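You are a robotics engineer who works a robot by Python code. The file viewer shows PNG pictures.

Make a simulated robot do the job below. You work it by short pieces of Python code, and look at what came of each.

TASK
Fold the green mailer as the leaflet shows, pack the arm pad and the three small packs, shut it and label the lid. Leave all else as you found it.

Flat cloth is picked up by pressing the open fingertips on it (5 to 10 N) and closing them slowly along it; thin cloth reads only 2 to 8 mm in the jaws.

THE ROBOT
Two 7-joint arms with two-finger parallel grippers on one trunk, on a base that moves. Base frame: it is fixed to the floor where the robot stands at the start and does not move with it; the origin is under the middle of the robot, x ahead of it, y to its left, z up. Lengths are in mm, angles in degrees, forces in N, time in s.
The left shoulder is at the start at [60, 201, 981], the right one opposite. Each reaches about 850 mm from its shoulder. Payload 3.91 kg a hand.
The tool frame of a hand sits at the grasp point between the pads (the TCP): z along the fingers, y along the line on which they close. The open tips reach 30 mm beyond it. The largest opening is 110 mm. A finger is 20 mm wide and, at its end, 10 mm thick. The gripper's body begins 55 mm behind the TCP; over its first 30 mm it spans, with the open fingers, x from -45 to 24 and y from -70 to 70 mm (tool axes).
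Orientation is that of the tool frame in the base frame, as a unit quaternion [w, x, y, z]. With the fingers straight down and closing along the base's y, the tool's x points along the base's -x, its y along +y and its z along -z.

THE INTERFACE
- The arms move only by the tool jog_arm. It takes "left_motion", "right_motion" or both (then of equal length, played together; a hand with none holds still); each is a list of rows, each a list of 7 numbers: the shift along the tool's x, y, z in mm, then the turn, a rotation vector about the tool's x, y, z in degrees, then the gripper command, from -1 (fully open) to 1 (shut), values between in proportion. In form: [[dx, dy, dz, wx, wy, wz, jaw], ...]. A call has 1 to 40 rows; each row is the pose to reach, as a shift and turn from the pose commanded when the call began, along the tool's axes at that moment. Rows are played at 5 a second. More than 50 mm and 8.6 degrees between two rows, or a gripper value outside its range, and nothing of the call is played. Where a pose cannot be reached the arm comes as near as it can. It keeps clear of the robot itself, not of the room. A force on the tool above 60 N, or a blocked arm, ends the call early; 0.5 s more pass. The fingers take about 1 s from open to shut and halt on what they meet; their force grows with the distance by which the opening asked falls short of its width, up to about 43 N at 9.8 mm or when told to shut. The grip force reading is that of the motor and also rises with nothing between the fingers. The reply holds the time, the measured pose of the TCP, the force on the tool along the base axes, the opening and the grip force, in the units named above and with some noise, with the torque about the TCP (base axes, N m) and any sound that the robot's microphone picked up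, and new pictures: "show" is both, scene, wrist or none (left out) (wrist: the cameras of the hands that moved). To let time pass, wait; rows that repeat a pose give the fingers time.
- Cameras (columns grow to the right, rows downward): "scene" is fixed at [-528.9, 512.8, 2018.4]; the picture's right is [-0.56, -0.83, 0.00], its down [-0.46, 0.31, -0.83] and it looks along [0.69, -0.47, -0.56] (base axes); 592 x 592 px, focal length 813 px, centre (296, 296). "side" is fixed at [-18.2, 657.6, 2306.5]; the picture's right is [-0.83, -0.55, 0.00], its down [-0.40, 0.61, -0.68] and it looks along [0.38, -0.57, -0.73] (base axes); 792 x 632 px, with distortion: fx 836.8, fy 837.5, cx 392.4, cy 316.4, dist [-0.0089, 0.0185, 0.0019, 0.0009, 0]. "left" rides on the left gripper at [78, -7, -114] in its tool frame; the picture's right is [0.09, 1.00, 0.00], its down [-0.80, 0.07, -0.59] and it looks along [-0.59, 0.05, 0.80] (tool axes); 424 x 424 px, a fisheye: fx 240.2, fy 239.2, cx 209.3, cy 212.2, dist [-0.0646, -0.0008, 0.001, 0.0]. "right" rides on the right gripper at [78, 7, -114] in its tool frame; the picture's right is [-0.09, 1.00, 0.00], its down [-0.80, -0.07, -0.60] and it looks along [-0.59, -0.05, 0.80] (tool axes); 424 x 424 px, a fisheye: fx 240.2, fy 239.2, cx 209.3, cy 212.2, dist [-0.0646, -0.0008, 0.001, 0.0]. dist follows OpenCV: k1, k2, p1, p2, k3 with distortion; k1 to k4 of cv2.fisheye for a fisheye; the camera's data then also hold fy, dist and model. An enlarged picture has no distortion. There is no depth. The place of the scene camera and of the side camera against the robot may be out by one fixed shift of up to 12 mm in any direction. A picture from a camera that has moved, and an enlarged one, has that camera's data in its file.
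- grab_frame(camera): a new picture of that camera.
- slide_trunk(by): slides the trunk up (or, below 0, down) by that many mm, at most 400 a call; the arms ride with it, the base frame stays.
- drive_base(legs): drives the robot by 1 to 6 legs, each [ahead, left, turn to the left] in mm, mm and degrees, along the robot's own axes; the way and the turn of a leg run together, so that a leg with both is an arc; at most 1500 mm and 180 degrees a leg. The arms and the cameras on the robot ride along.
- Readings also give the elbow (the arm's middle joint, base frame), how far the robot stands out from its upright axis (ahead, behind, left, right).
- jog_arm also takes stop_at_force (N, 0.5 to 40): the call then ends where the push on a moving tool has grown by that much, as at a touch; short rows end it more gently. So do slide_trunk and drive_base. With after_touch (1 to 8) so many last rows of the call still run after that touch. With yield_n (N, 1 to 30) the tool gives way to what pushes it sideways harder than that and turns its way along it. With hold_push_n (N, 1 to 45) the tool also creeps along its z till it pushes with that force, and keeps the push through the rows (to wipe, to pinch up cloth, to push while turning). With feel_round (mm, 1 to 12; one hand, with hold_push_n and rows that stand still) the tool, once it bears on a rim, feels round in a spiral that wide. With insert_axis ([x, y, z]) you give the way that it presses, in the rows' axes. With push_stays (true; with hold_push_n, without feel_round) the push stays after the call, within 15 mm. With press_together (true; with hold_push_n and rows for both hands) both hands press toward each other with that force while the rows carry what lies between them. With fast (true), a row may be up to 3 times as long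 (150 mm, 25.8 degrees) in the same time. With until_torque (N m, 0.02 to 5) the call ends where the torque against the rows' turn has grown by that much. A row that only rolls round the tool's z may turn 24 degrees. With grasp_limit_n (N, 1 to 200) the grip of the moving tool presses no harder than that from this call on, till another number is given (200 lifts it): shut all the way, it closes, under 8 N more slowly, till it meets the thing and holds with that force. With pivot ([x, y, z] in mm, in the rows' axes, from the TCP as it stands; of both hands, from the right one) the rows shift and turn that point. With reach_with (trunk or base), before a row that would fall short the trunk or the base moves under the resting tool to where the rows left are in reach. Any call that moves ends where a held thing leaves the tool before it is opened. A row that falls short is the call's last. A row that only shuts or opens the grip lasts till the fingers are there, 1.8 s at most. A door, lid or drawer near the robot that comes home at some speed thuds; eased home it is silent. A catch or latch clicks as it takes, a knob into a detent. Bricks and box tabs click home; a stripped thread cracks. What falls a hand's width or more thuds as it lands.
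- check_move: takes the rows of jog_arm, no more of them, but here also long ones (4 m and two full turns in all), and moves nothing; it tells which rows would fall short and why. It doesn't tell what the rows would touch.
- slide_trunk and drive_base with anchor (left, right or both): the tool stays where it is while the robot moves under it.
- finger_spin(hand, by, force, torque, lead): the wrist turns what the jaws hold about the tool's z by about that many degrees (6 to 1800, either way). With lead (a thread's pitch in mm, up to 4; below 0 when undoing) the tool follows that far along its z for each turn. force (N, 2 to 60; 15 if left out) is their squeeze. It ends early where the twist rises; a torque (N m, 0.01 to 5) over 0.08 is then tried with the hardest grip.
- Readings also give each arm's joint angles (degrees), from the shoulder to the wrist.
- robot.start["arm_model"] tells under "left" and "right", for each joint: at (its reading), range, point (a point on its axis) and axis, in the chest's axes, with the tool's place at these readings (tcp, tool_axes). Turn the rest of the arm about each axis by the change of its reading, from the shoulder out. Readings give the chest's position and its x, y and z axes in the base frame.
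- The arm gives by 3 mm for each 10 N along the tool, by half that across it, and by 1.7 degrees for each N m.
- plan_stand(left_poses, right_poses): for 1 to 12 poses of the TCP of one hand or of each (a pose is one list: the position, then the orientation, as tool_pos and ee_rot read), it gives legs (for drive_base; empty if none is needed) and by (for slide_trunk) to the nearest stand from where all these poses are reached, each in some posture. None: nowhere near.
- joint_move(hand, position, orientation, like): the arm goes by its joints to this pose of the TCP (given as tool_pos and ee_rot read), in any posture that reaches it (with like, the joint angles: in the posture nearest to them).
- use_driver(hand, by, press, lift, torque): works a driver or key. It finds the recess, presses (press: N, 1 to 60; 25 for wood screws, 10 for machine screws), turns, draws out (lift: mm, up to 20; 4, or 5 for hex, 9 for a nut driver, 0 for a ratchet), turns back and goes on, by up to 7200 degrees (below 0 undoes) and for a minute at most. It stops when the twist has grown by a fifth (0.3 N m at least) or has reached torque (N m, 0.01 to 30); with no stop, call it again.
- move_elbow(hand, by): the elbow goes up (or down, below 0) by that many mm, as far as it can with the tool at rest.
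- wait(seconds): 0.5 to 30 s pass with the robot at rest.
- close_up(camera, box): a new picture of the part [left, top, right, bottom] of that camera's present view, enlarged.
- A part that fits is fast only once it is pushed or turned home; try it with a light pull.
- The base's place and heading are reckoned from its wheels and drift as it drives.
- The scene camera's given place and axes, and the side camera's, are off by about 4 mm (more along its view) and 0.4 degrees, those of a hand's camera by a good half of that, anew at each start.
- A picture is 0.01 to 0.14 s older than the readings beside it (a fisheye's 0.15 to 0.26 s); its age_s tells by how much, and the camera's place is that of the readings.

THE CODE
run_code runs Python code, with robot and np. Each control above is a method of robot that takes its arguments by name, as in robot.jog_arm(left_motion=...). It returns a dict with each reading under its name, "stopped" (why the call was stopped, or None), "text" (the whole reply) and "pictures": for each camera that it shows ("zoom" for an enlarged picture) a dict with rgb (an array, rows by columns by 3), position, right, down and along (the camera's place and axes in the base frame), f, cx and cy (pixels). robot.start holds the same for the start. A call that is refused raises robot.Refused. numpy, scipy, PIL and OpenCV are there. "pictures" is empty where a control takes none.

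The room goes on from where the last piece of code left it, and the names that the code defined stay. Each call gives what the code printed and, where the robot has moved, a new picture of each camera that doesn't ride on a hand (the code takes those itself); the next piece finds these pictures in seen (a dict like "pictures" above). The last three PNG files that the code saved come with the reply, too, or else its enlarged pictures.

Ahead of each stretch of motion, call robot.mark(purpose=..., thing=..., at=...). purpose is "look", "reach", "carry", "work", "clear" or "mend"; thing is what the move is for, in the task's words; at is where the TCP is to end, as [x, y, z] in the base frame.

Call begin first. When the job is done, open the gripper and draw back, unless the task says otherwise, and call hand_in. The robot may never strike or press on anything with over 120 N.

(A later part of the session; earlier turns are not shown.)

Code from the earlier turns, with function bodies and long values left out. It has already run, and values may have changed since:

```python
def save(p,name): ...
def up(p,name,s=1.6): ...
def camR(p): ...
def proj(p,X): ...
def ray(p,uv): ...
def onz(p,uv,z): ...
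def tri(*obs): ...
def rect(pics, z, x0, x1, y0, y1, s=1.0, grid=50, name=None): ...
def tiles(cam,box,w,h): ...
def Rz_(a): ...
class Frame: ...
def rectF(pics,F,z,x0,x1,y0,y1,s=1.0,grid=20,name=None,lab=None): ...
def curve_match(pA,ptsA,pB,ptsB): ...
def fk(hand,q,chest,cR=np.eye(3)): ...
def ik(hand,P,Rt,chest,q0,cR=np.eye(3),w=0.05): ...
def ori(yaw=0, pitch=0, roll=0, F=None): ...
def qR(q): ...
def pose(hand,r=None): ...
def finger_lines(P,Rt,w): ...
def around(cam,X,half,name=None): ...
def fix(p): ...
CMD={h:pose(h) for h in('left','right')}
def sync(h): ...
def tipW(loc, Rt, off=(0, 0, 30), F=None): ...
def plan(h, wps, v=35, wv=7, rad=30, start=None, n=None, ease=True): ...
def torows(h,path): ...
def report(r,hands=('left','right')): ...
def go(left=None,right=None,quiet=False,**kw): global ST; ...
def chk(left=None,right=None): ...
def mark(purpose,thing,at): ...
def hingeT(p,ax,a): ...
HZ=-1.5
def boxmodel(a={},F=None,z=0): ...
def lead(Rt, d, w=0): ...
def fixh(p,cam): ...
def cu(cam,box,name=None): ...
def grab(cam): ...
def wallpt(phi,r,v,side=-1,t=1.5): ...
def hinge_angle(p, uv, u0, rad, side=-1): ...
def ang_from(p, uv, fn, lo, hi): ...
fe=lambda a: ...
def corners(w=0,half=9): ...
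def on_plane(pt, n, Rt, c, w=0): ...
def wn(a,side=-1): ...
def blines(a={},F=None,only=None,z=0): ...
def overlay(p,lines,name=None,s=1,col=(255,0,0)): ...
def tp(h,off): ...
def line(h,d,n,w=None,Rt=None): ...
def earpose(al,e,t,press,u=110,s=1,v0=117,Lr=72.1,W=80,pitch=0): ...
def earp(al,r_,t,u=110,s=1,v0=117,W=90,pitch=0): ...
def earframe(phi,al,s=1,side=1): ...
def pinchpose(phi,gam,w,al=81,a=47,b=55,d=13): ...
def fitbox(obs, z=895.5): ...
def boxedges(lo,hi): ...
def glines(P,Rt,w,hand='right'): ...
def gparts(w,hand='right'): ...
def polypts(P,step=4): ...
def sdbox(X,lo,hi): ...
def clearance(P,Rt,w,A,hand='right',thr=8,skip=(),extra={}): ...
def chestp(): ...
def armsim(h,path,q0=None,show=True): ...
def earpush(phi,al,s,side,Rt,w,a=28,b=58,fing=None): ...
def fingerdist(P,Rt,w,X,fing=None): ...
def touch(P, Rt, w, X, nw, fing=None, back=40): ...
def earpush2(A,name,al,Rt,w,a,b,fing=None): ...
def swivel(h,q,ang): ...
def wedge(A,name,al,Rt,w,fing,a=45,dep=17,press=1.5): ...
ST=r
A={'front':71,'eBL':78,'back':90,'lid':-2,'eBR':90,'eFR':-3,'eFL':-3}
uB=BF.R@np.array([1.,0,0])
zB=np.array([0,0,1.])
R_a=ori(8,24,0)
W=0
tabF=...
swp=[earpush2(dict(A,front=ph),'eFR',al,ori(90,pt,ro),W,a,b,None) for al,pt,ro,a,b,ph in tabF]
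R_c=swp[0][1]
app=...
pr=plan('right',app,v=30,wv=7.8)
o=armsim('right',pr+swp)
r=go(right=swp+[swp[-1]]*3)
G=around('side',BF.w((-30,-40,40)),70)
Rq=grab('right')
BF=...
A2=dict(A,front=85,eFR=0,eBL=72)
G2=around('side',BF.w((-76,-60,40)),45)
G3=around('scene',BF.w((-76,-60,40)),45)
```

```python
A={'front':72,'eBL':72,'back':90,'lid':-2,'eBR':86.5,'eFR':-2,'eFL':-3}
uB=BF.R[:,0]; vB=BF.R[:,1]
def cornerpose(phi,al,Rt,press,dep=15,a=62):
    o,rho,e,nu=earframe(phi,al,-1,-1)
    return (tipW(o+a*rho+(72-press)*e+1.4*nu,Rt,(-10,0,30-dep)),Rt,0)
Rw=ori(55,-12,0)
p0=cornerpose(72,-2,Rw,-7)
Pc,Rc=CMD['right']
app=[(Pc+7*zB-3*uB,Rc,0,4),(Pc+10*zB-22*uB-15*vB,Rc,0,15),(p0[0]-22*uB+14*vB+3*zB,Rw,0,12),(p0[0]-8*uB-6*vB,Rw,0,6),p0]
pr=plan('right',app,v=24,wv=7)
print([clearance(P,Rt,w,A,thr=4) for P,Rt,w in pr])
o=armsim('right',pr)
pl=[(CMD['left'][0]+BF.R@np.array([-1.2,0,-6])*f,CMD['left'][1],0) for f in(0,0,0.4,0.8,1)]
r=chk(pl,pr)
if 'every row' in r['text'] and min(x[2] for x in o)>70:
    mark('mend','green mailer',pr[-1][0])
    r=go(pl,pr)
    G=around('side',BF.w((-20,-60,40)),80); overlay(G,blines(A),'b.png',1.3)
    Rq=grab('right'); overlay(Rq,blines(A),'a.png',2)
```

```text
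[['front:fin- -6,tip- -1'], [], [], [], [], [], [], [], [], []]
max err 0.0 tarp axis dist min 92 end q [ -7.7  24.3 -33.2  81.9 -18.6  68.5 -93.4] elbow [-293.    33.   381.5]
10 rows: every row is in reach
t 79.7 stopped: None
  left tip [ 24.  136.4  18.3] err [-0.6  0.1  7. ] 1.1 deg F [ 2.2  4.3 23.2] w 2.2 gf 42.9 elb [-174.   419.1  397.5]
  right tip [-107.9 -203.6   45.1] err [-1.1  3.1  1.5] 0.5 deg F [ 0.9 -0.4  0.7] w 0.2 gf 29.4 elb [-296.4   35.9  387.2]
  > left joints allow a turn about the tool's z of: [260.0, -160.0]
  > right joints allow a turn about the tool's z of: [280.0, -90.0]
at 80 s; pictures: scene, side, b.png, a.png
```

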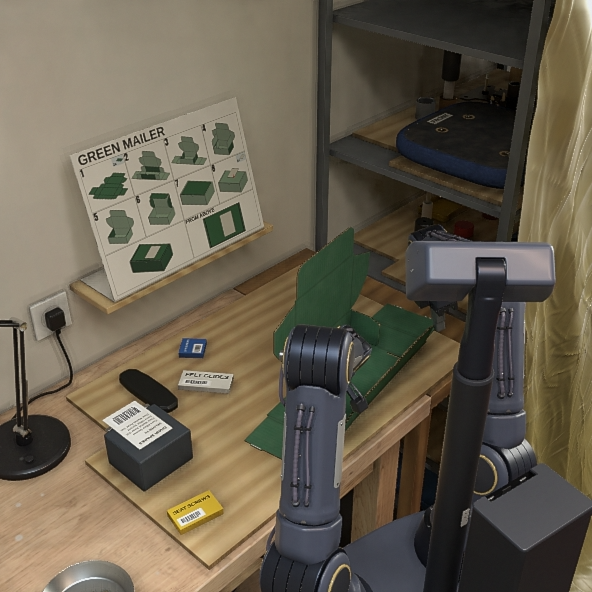

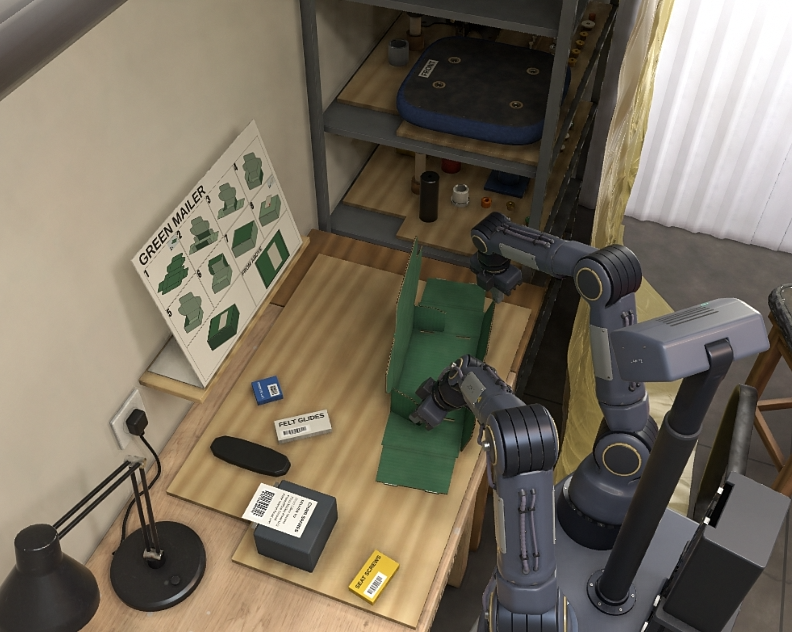

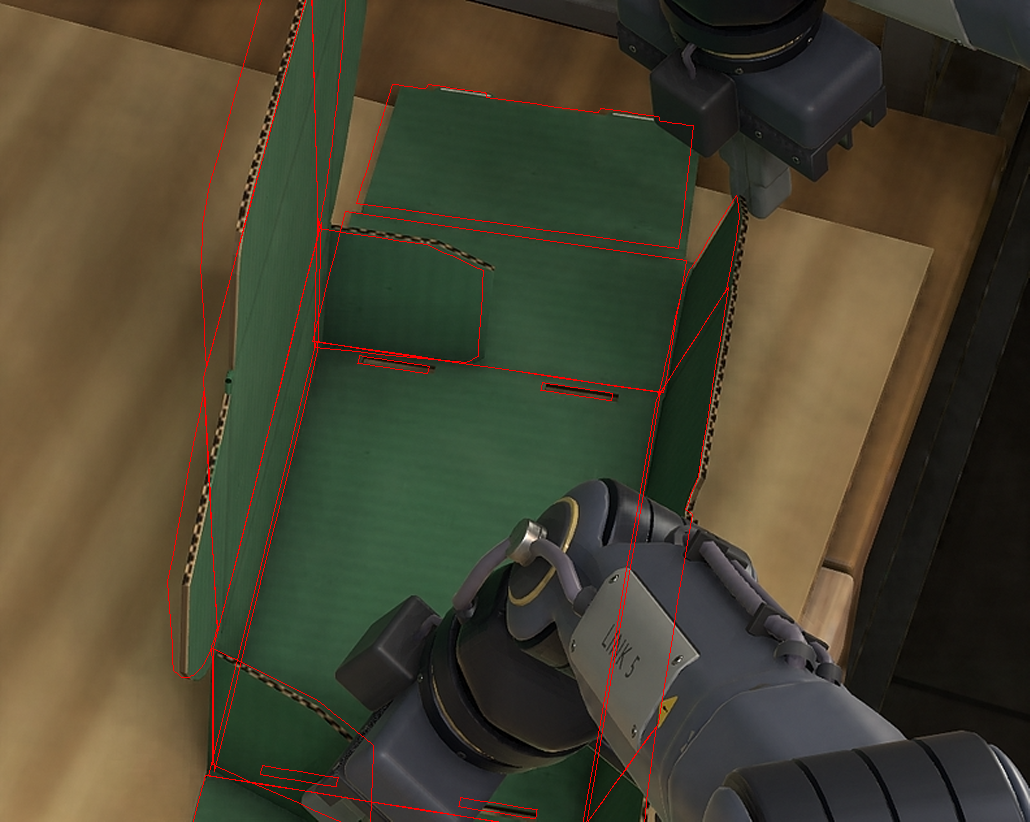

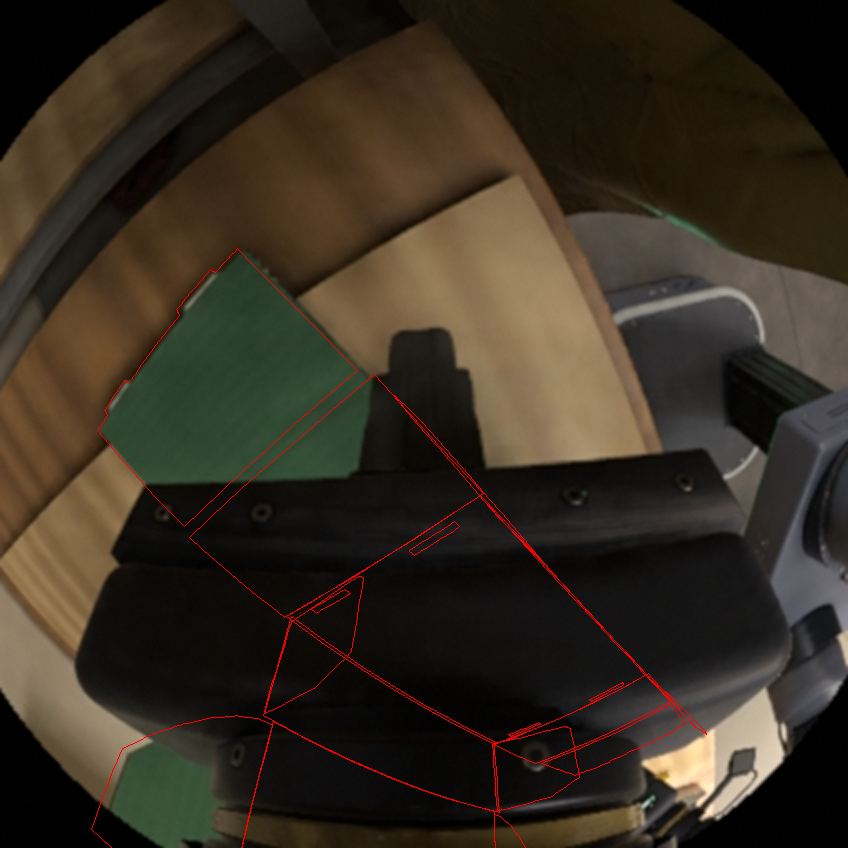

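```python
BF=Frame(BF.w((-0.8,0,0)),BF.a-0.35); A.update(back=92,lid=-1); uB=BF.R[:,0]; vB=BF.R[:,1]
Rw=ori(55,-12,0)
sw1=[cornerpose(ph,al,Rw,pz) for ph,al,pz in[(73,-2,0),(76,0,3),(80,4,4),(83,10,4),(82,20,4),(79,32,3.5),(76,45,3)]]
sw1.append(earpush2(dict(A,front=75),'eFR',60,ori(60,-9,0),0,42,60,None))
for P,Rt,w in sw1: print(BF.l(P+30*Rt[:,2]))
mark('work','green mailer',sw1[-1][0])
r=go(right=sw1+[sw1[-1]]); report(r,('left',))
A2=dict(A,front=75,eFR=60)
G=around('side',BF.w((-20,-60,40)),80); overlay(G,blines(A2),'b.png',1.3)
Rq=grab('right'); overlay(Rq,blines(A2),'a.png',2)
```

```text
[-105.6 -199.5   44.1]
[-100.1 -196.6   45.7]
[ -91.2 -195.5   47.5]
[ -80.9 -194.8   48.7]
[ -70.6 -191.9   50.4]
[ -61.1 -186.4   53.5]
[ -52.3 -177.3   57.6]
[ -46.8 -164.7   49.9]
t 81.7 stopped: None
  right tip [ -49.4 -162.9   52. ] err [-2.7  1.9  2.1] 0.5 deg F [ 0.8 -3.3  4. ] w 0.2 gf 30.3 elb [-275.3   41.6  380.7]
  > right joints allow a turn about the tool's z of: [270.0, -90.0]
t 81.7 stopped: None
  left tip [ 24.  135.7  19.4] err [-0.5 -0.7  8.2] 0.9 deg F [ 0.8  1.9 24.6] w 2.2 gf 42.7 elb [-176.5  418.1  395.6]
  > right joints allow a turn about the tool's z of: [270.0, -90.0]
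at 82 s; pictures: scene, side, b.png, a.png
```

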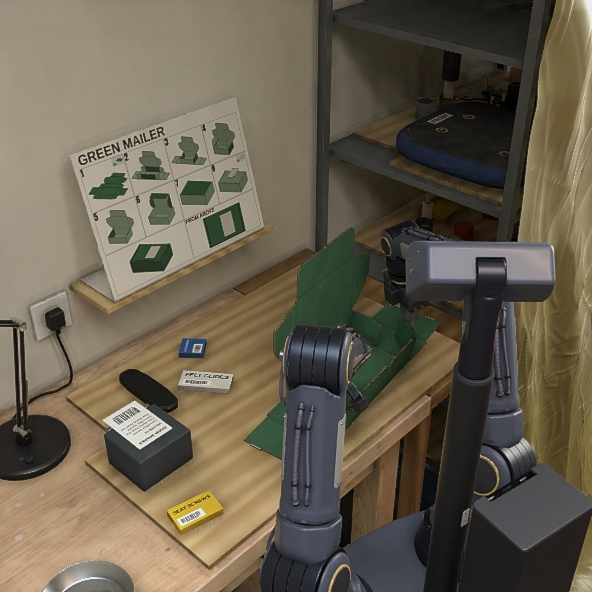

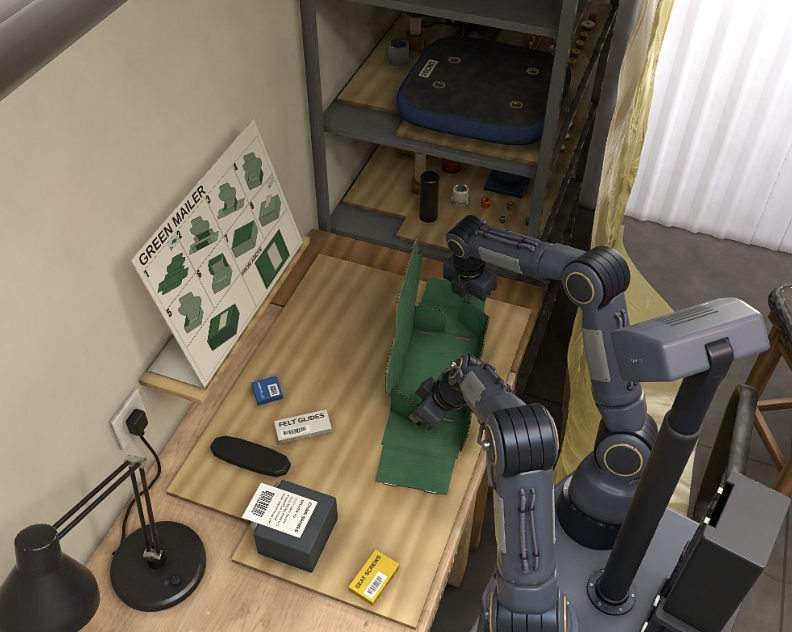

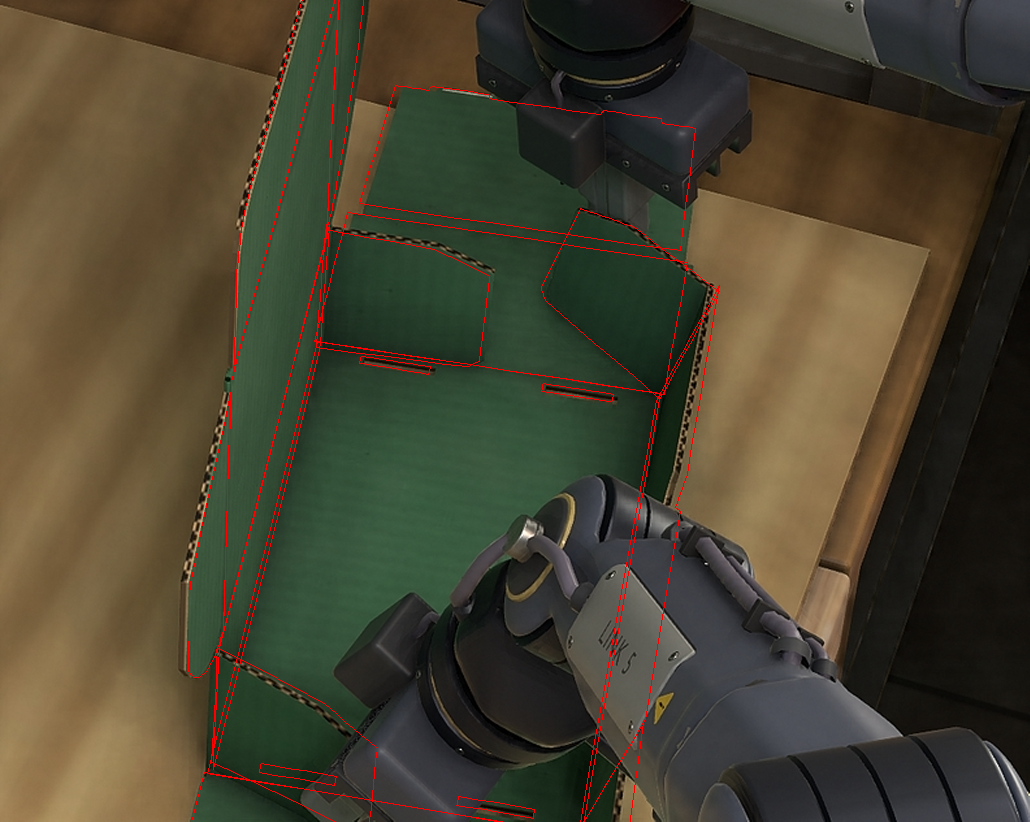

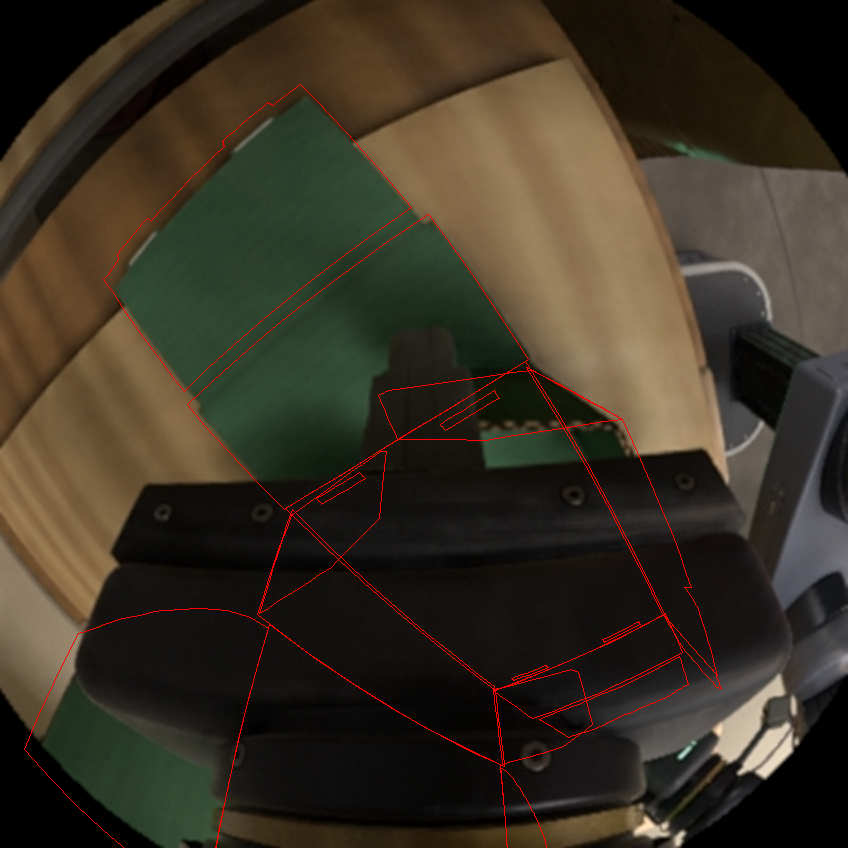

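```python
tabF=[(76,56,-6,37,56,74),(96,50,-3,34,54,72),(118,43,0,34,54,69),(140,36,0,35,54,66),(158,29,0,37,54,64),(171,22,0,38,54,61)]
swp=[earpush2(dict(A,front=ph),'eFR',al,ori(yw,pt,0),0,a,b,None) for al,yw,pt,a,b,ph in tabF]
for t,(P,Rt,w) in zip(tabF,swp): print(t[0],BF.l(P+Rt@[0,0,30]),clearance(P,Rt,w,dict(A,eFR=t[0],front=t[5]),thr=8))
r=chk(right=swp)
if 'every row' in r['text']:
    mark('work','green mailer',swp[-1][0])
    r=go(right=swp+[swp[-1]]*3); print(np.round(BF.R.T@np.array(r['right_mean force']),2).tolist()); report(r,('left',))
    A2=dict(A,front=62,eFR=170)
    G=around('side',BF.w((-30,-40,40)),70); overlay(G,blines(A2),'b.png',1.3)
    Rq=grab('right'); overlay(Rq,blines(A2),'a.png',2)
```

```text
76 [ -39.2 -151.3   47.6] ['eFR:fin+ 0,tip+ 4,fin- 5']
96 [ -33.9 -130.2   48. ] ['eFR:fin+ 0,tip+ 3']
118 [ -37.9 -103.9   49.7] ['eFR:fin+ 0,tip+ 1']
140 [-50.1 -83.7  48.5] ['eFR:tip+ 1,fin+ 3']
158 [-62.8 -72.1  46.3] ['eFR:tip+ 0,fin+ 5,tip- 7']
171 [-75.8 -65.7  42.2] ['eFR:tip+ 1,tip- 5']
6 rows: every row is in reach
t 83.6 stopped: None
  right tip [-78.4 -63.1  42.1] err [-2.7  3.  -0.1] 0.6 deg F [2.1 0.7 0.2] w 0.2 gf 30.3 elb [-336.7   63.6  404.2]
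  > right joints allow a turn about the tool's z of: [260.0, -130.0]
[0.29, -0.17, 0.22]
t 83.6 stopped: None
  left tip [ 23.9 135.8  19.3] err [-0.6 -0.6  8.1] 1.0 deg F [ 1.5  1.8 23.2] w 2.2 gf 43.5 elb [-176.5  418.1  395.6]
  > right joints allow a turn about the tool's z of: [260.0, -130.0]
at 84 s; pictures: scene, side, b.png, a.png
```

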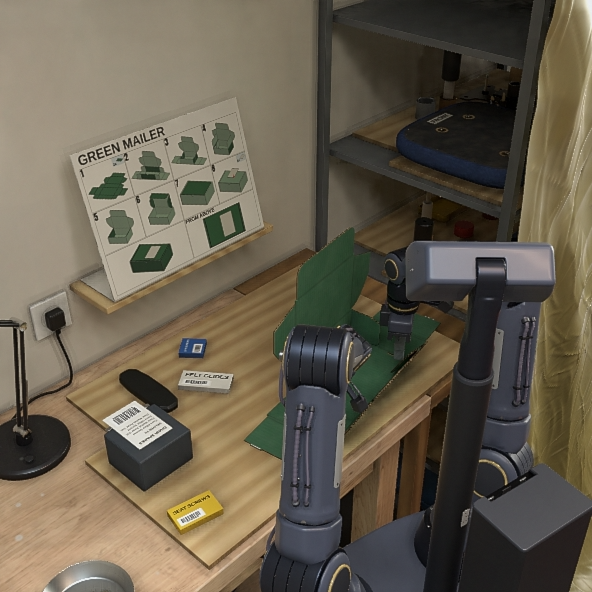

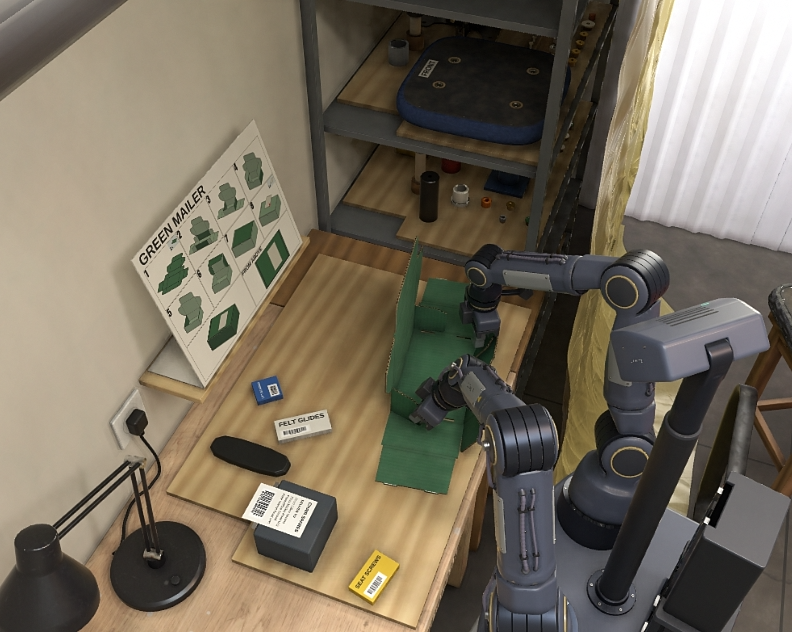

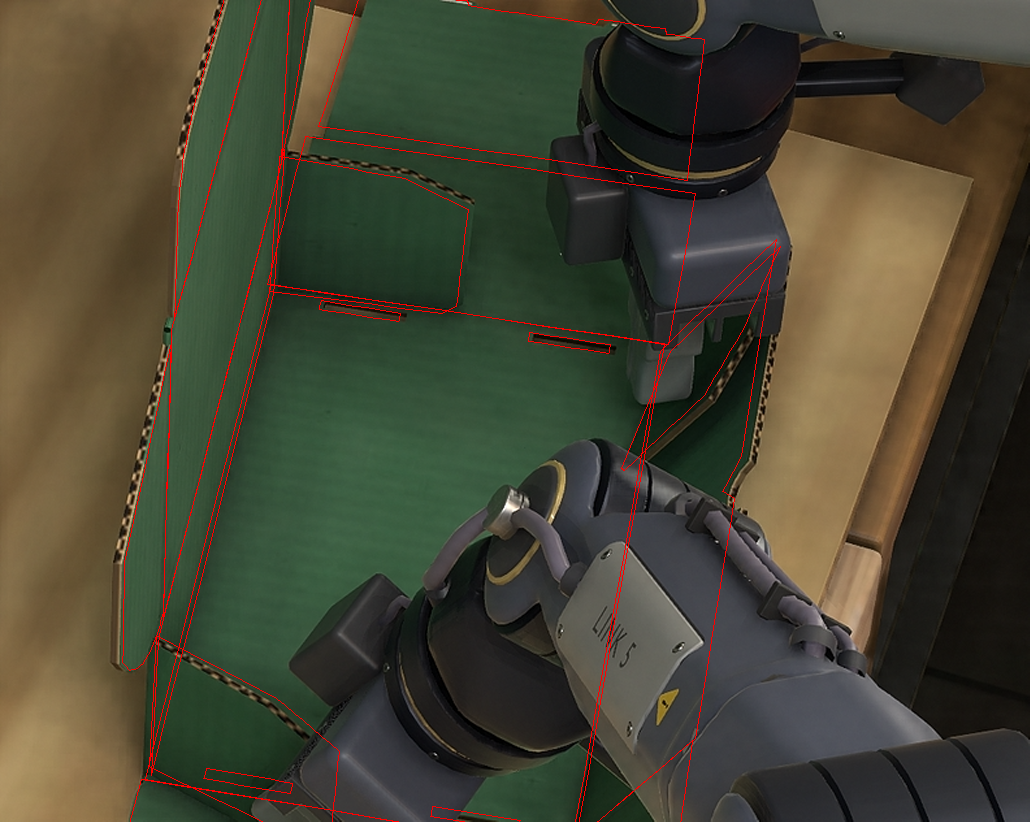

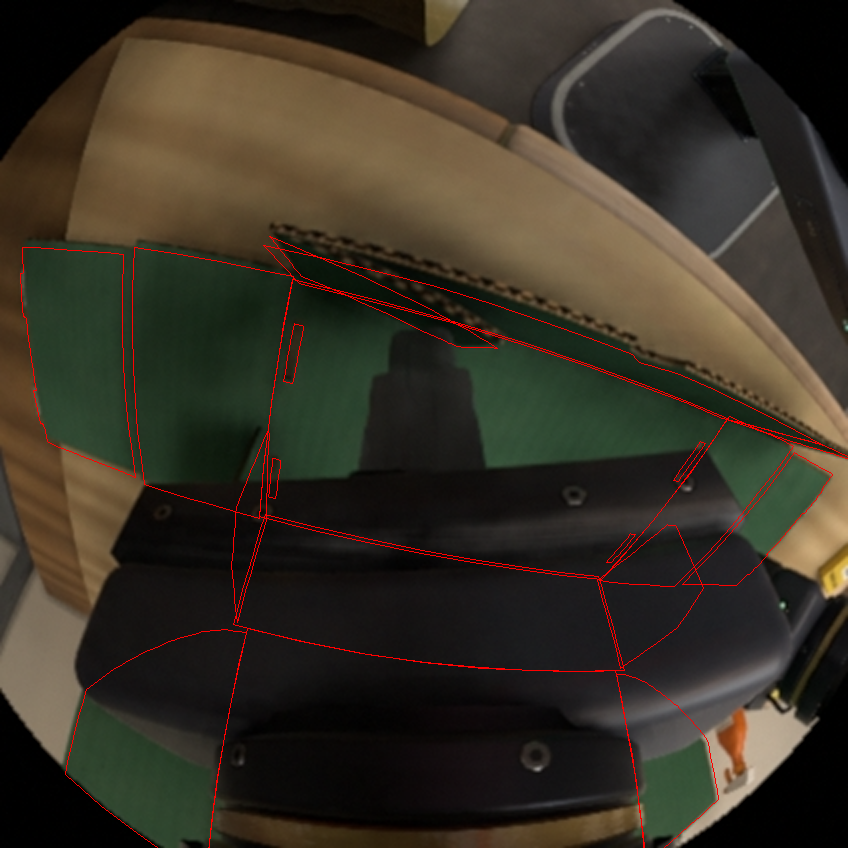

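```python
A.update(eFR=88,front=70)
def sidept(th,r_,u,s,off=1.4):
    a=np.radians(th); return np.array([u,s*(120.3+r_*np.cos(a)+off*np.sin(a)),HZ+r_*np.sin(a)-off*np.cos(a)])
sync('right')
Rk=ori(0,4,13); lb=np.array([0,10,30.])   # leading back edge of the shut fingers
Pc,Rc=CMD['right']
app=[(tipW((-58,-72,55),ori(20)),ori(20),0,12),(tipW((-42,-88,102),ori(16,0,2)),ori(16,0,2),0,15),(tipW((-10,-190,100),ori(8,2,6)),ori(8,2,6),0,50),(tipW((10,-296,35),Rk,lb),Rk,0,30),(tipW((10,-296,2),Rk,lb),Rk,0)]
pr=plan('right',app,v=32,wv=7)
print([clearance(P,Rt,w,A,thr=4) for P,Rt,w in pr])
o=armsim('right',pr)
r=chk(right=pr)
if 'every row' in r['text'] and min(x[2] for x in o)>70:
    mark('reach','green mailer',pr[-1][0])
    r=go(right=pr+[pr[-1]]); report(r,('left',))
    G=around('side',BF.w((-20,-100,40)),80); overlay(G,blines(A),'b.png',1.3)
    Rq=grab('right'); overlay(Rq,blines(A),'a.png',2)
```

```text
[[], [], [], [], [], [], [], [], [], [], [], [], []]
max err 8.5 tarp axis dist min 91 end q [ 26.   66.7 -24.4   2.   17.3 107.7 -51.5] elbow [-193.  -100.5  164.9]
13 rows: right hand would fall short: row 11, 12, 13 (row 11: joint 4 at its end (1 is at the shoulder); short by 18.0 mm and 1.0 degrees; the last pose is in reach with the trunk moved by 100.0 mm; with reach_with the robot looks for a place from which the rows are in reach)
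at 84 s; pictures: scene, side
```

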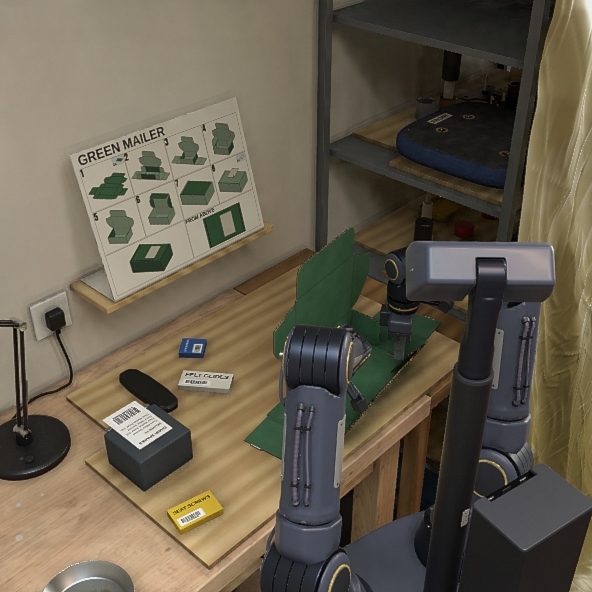

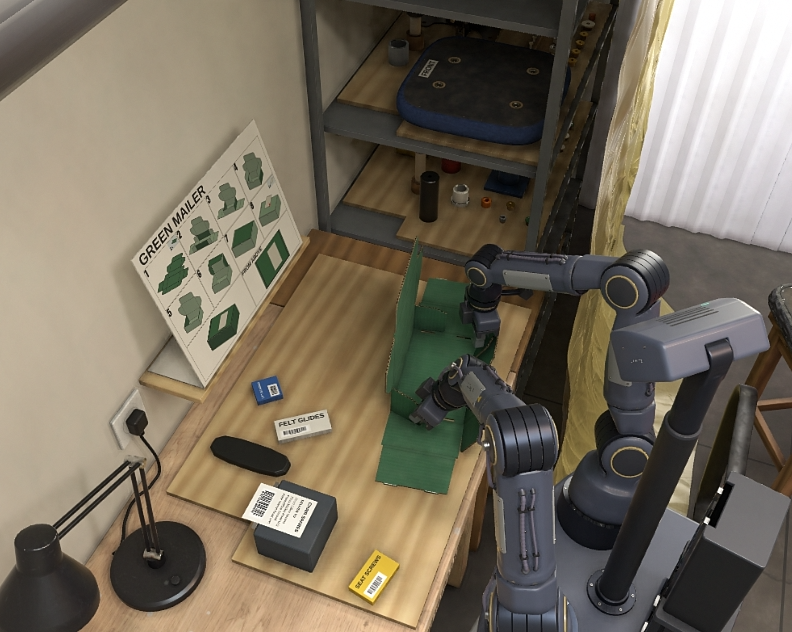

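```python
mark('reach','green mailer',ST['right_tool_pos'])
errL=pose('left')[0]-CMD['left'][0]
r=robot.drive_base(legs=[[38,0,12]],anchor='both'); ST=r; print(r['text']); report(r)
A2=dict(A,front=58,eFR=169)
G=around('side',BF.w((-30,-20,40)),90); overlay(G,blines(A2)+list(finger_lines(*pose('right'),0)),'b.png',1.3)
Rq=grab('right'); overlay(Rq,blines(A2),'a.png',2)
```

```text
time: 87.7
left_tool_pos: [487.3, -217.3, 940.8]
left_ee_rot: [0.253, -0.01, 0.967, 0.005]
left_force: [0.3, -1.5, 0.6]
left_torque: [0.02, 0.12, -0.04]
left_width: 2.2
left_finger_force: 43.4
left_joint angles: [-68.2, 42.2, -13.3, 98.1, -35.8, 42.5, 71.0]
left_elbow: [208.5, -27.6, 1287.1]
right_tool_pos: [486.3, -439.0, 966.7]
right_ee_rot: [0.001, -0.376, 0.927, -0.003]
right_force: [1.0, 1.0, 1.1]
right_torque: [0.01, -0.01, 0.06]
right_width: 0.2
right_finger_force: 30.2
right_joint angles: [-21.5, -1.1, -38.7, 109.7, -22.1, 66.2, -42.4]
right_elbow: [200.6, -443.1, 1299.4]
trunk travel left (down, up): [-425.0, 165.0]
robot x, y, heading: [84.3, -138.6, 10.8]
stands out: [407.0, 287.0, 291.0, 428.0]
chest position: [84.2, -142.3, 980.3]
chest axes: [[0.982, 0.189, -0.0011], [-0.189, 0.982, 0.0013], [0.0013, -0.0011, 1.0]]
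stops so far: 1
stopped in leg 1: the robot was blocked (the scanner: something stands in the base's way); the commanded pose is now the measured one
t 87.7 stopped: stopped in leg 1: the robot was blocked (the scanner: something stands in the base's way); the commanded pose is now the measured one
  left tip [ 25.4 137.6  19.1] err [1.2 1.1 8.1] 0.3 deg F [-0.3 -1.5  0.6] w 2.2 gf 43.4 elb [-176.6  422.5  391.6]
  right tip [-71.8 -62.9  41.2] err [ 6.7  0.  -0.9] 0.4 deg F [1.3 0.6 1.1] w 0.2 gf 30.2 elb [-338.6   39.8  403.9]
  > stops so far: 1
  > stopped in leg 1: the robot was blocked (the scanner: something stands in the base's way); the commanded pose is now the measured one
at 88 s; pictures: scene, side, b.png, a.png
```

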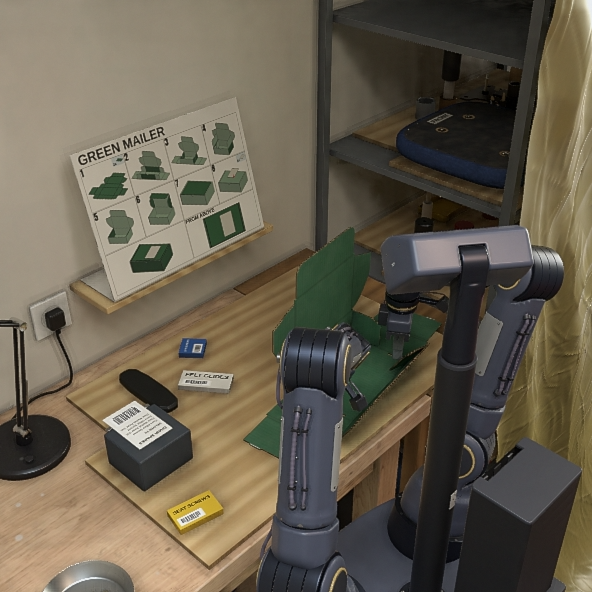

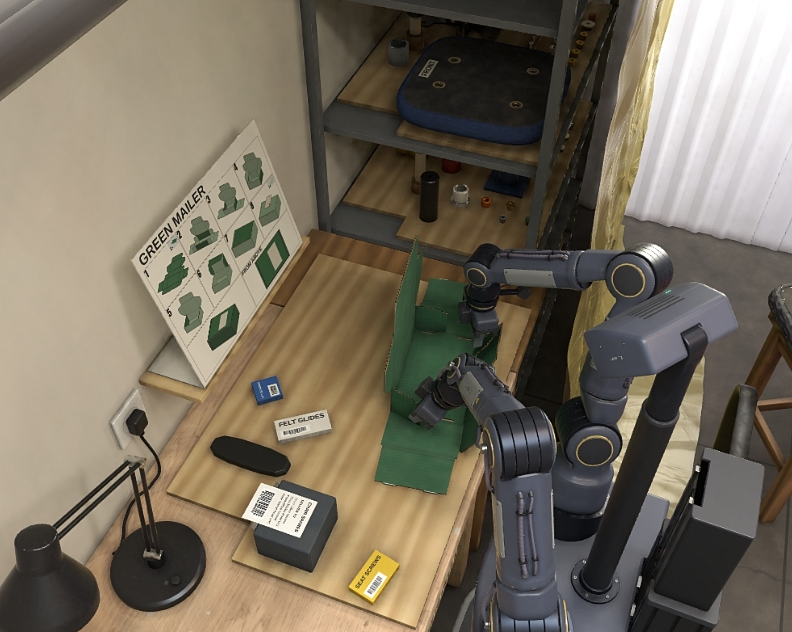

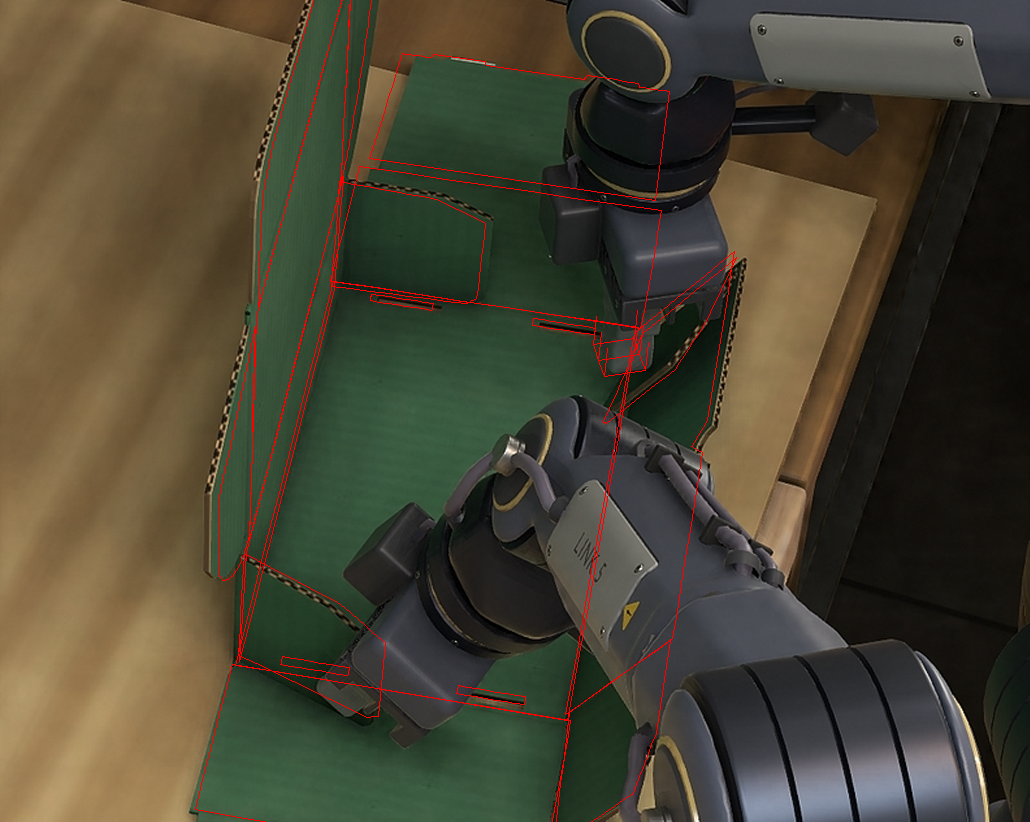

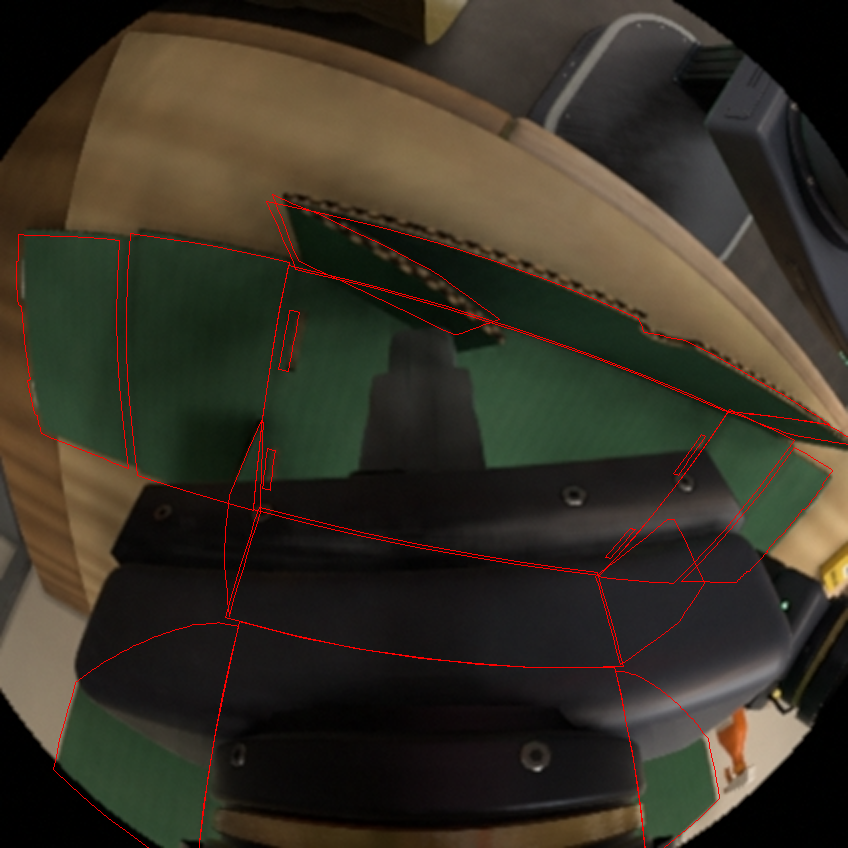

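```python
BF=Frame(BF.w((-1.0,1.5,0)),BF.a-0.5); uB=BF.R[:,0]; vB=BF.R[:,1]
sync('left'); sync('right')
Rk=ori(0,6,13)
app=[(tipW((-55,-72,55),ori(20)),ori(20),0,12),(tipW((-42,-88,102),ori(16,0,2)),ori(16,0,2),0,15),(tipW((-10,-190,100),ori(8,3,6)),ori(8,3,6),0,50),(tipW((5,-297,35),Rk,lb),Rk,0,30),(tipW((5,-296,2),Rk,lb),Rk,0)]
pr=plan('right',app,v=32,wv=7)
pl=[(CMD['left'][0]+BF.R@np.array([-0.8,-0.5,-8])*f,CMD['left'][1],0) for f in(0.4,0.8,1)]
o=armsim('right',pr)
r=chk(pl,pr)
if 'every row' in r['text'] and min(x[2] for x in o)>70:
    mark('reach','green mailer',pr[-1][0])
    r=go(pl,pr+[pr[-1]])
    G=around('side',BF.w((-20,-100,40)),80); overlay(G,blines(A)+list(finger_lines(*pose('right'),0)),'b.png',1.3)
    Rq=grab('right'); overlay(Rq,blines(A),'a.png',2)
```

```text
max err 0.0 tarp axis dist min 125 end q [ 30.7  44.3 -35.6  42.5  23.4  91.3 -65.9] elbow [-151.2  -79.6  271. ]
13 rows: every row is in reach
t 90.9 stopped: None
  left tip [ 26.2 135.8  18.3] err [1.5 0.  7. ] 0.7 deg F [ 0.2  3.5 18.1] w 2.2 gf 42.9 elb [-182.4  420.7  392.1]
  right tip [   4.7 -303.6    0. ] err [-0.7  2.2  0.3] 0.4 deg F [0.2 0.3 0.7] w 0.2 gf 29.8 elb [-151.6  -74.4  277.3]
  > left joints allow a turn about the tool's z of: [260.0, -130.0]
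  > right joints allow a turn about the tool's z of: [250.0, -110.0]
  > stops so far: 1
at 91 s; pictures: scene, side, b.png, a.png
```

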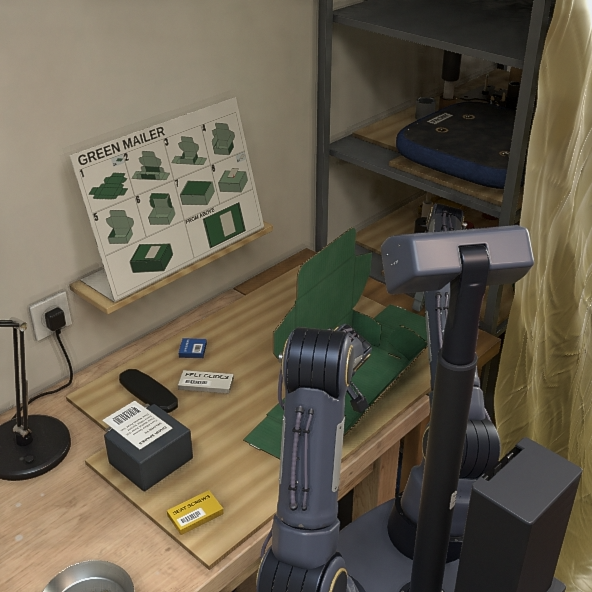

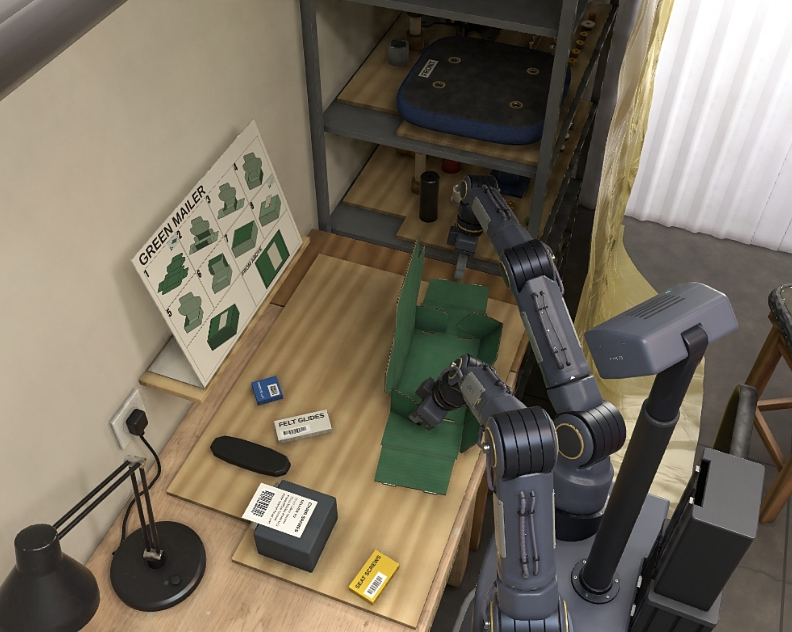

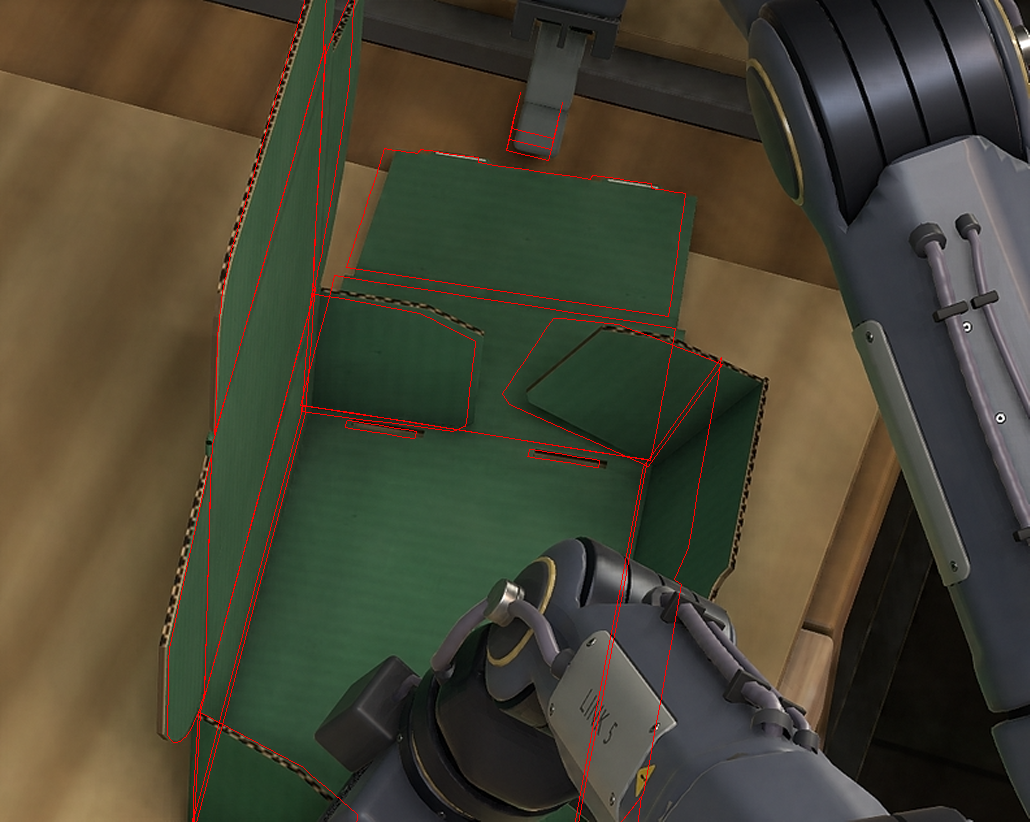

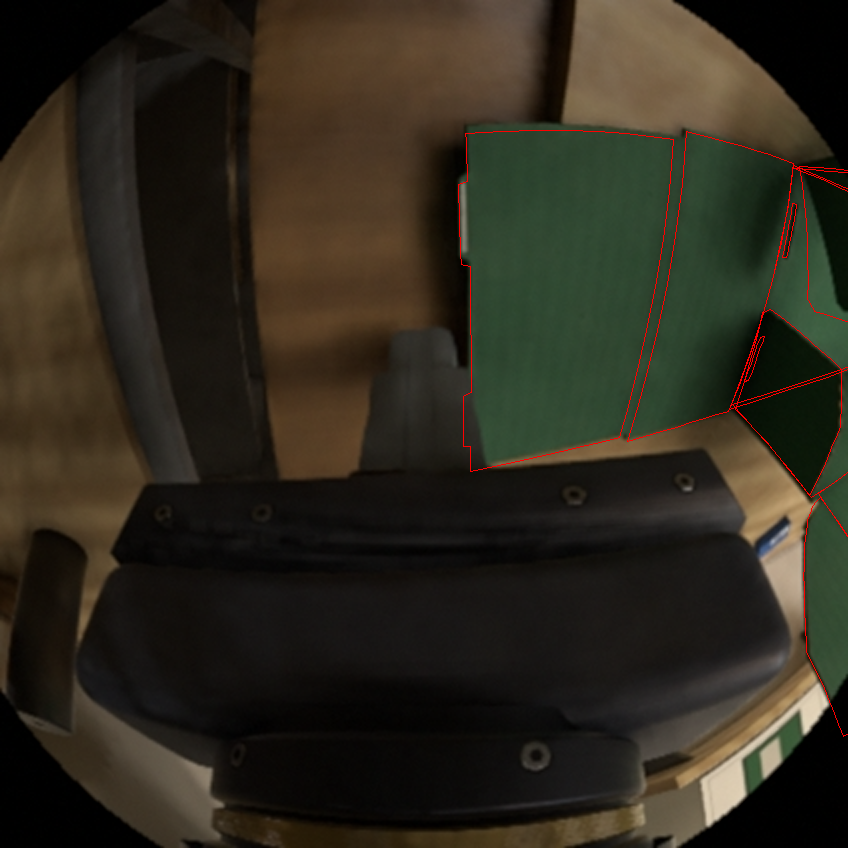

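```python
BF=Frame(BF.w((-1.0,0.8,0)),BF.a-0.5); uB=BF.R[:,0]; vB=BF.R[:,1]
A.update(front=53,eFR=100)
sync('right'); Rk=ori(0,4,13)
print(tp('right',lb))
mark('reach','green mailer',tipW((5,-285,-9),Rk,lb))
rows=[(tipW((5,-293,z),Rk,lb),Rk,0) for z in(-2,-5,-7,-8.5,-10,-11)]
r=go(right=rows,stop_at_force=3); print(tp('right',lb))
Rq=cu('right',[160,110,300,230]); overlay(Rq,blines(A,only=['iR'])+list(finger_lines(*pose('right'),0)),'a.png',2)
```

```text
[   8.1 -294.6    2.2]
t 92.4 stopped: None
  right tip [   4.7 -302.6  -13.2] err [-0.3  0.  -0. ] 0.4 deg F [0.2 0.9 2. ] w 0.2 gf 30.0 elb [-142.4  -78.3  269.7]
  > right joints allow a turn about the tool's z of: [250.0, -110.0]
  > stops so far: 1
[   4.5 -292.9  -11. ]
at 92 s; pictures: scene, side, a.png
```

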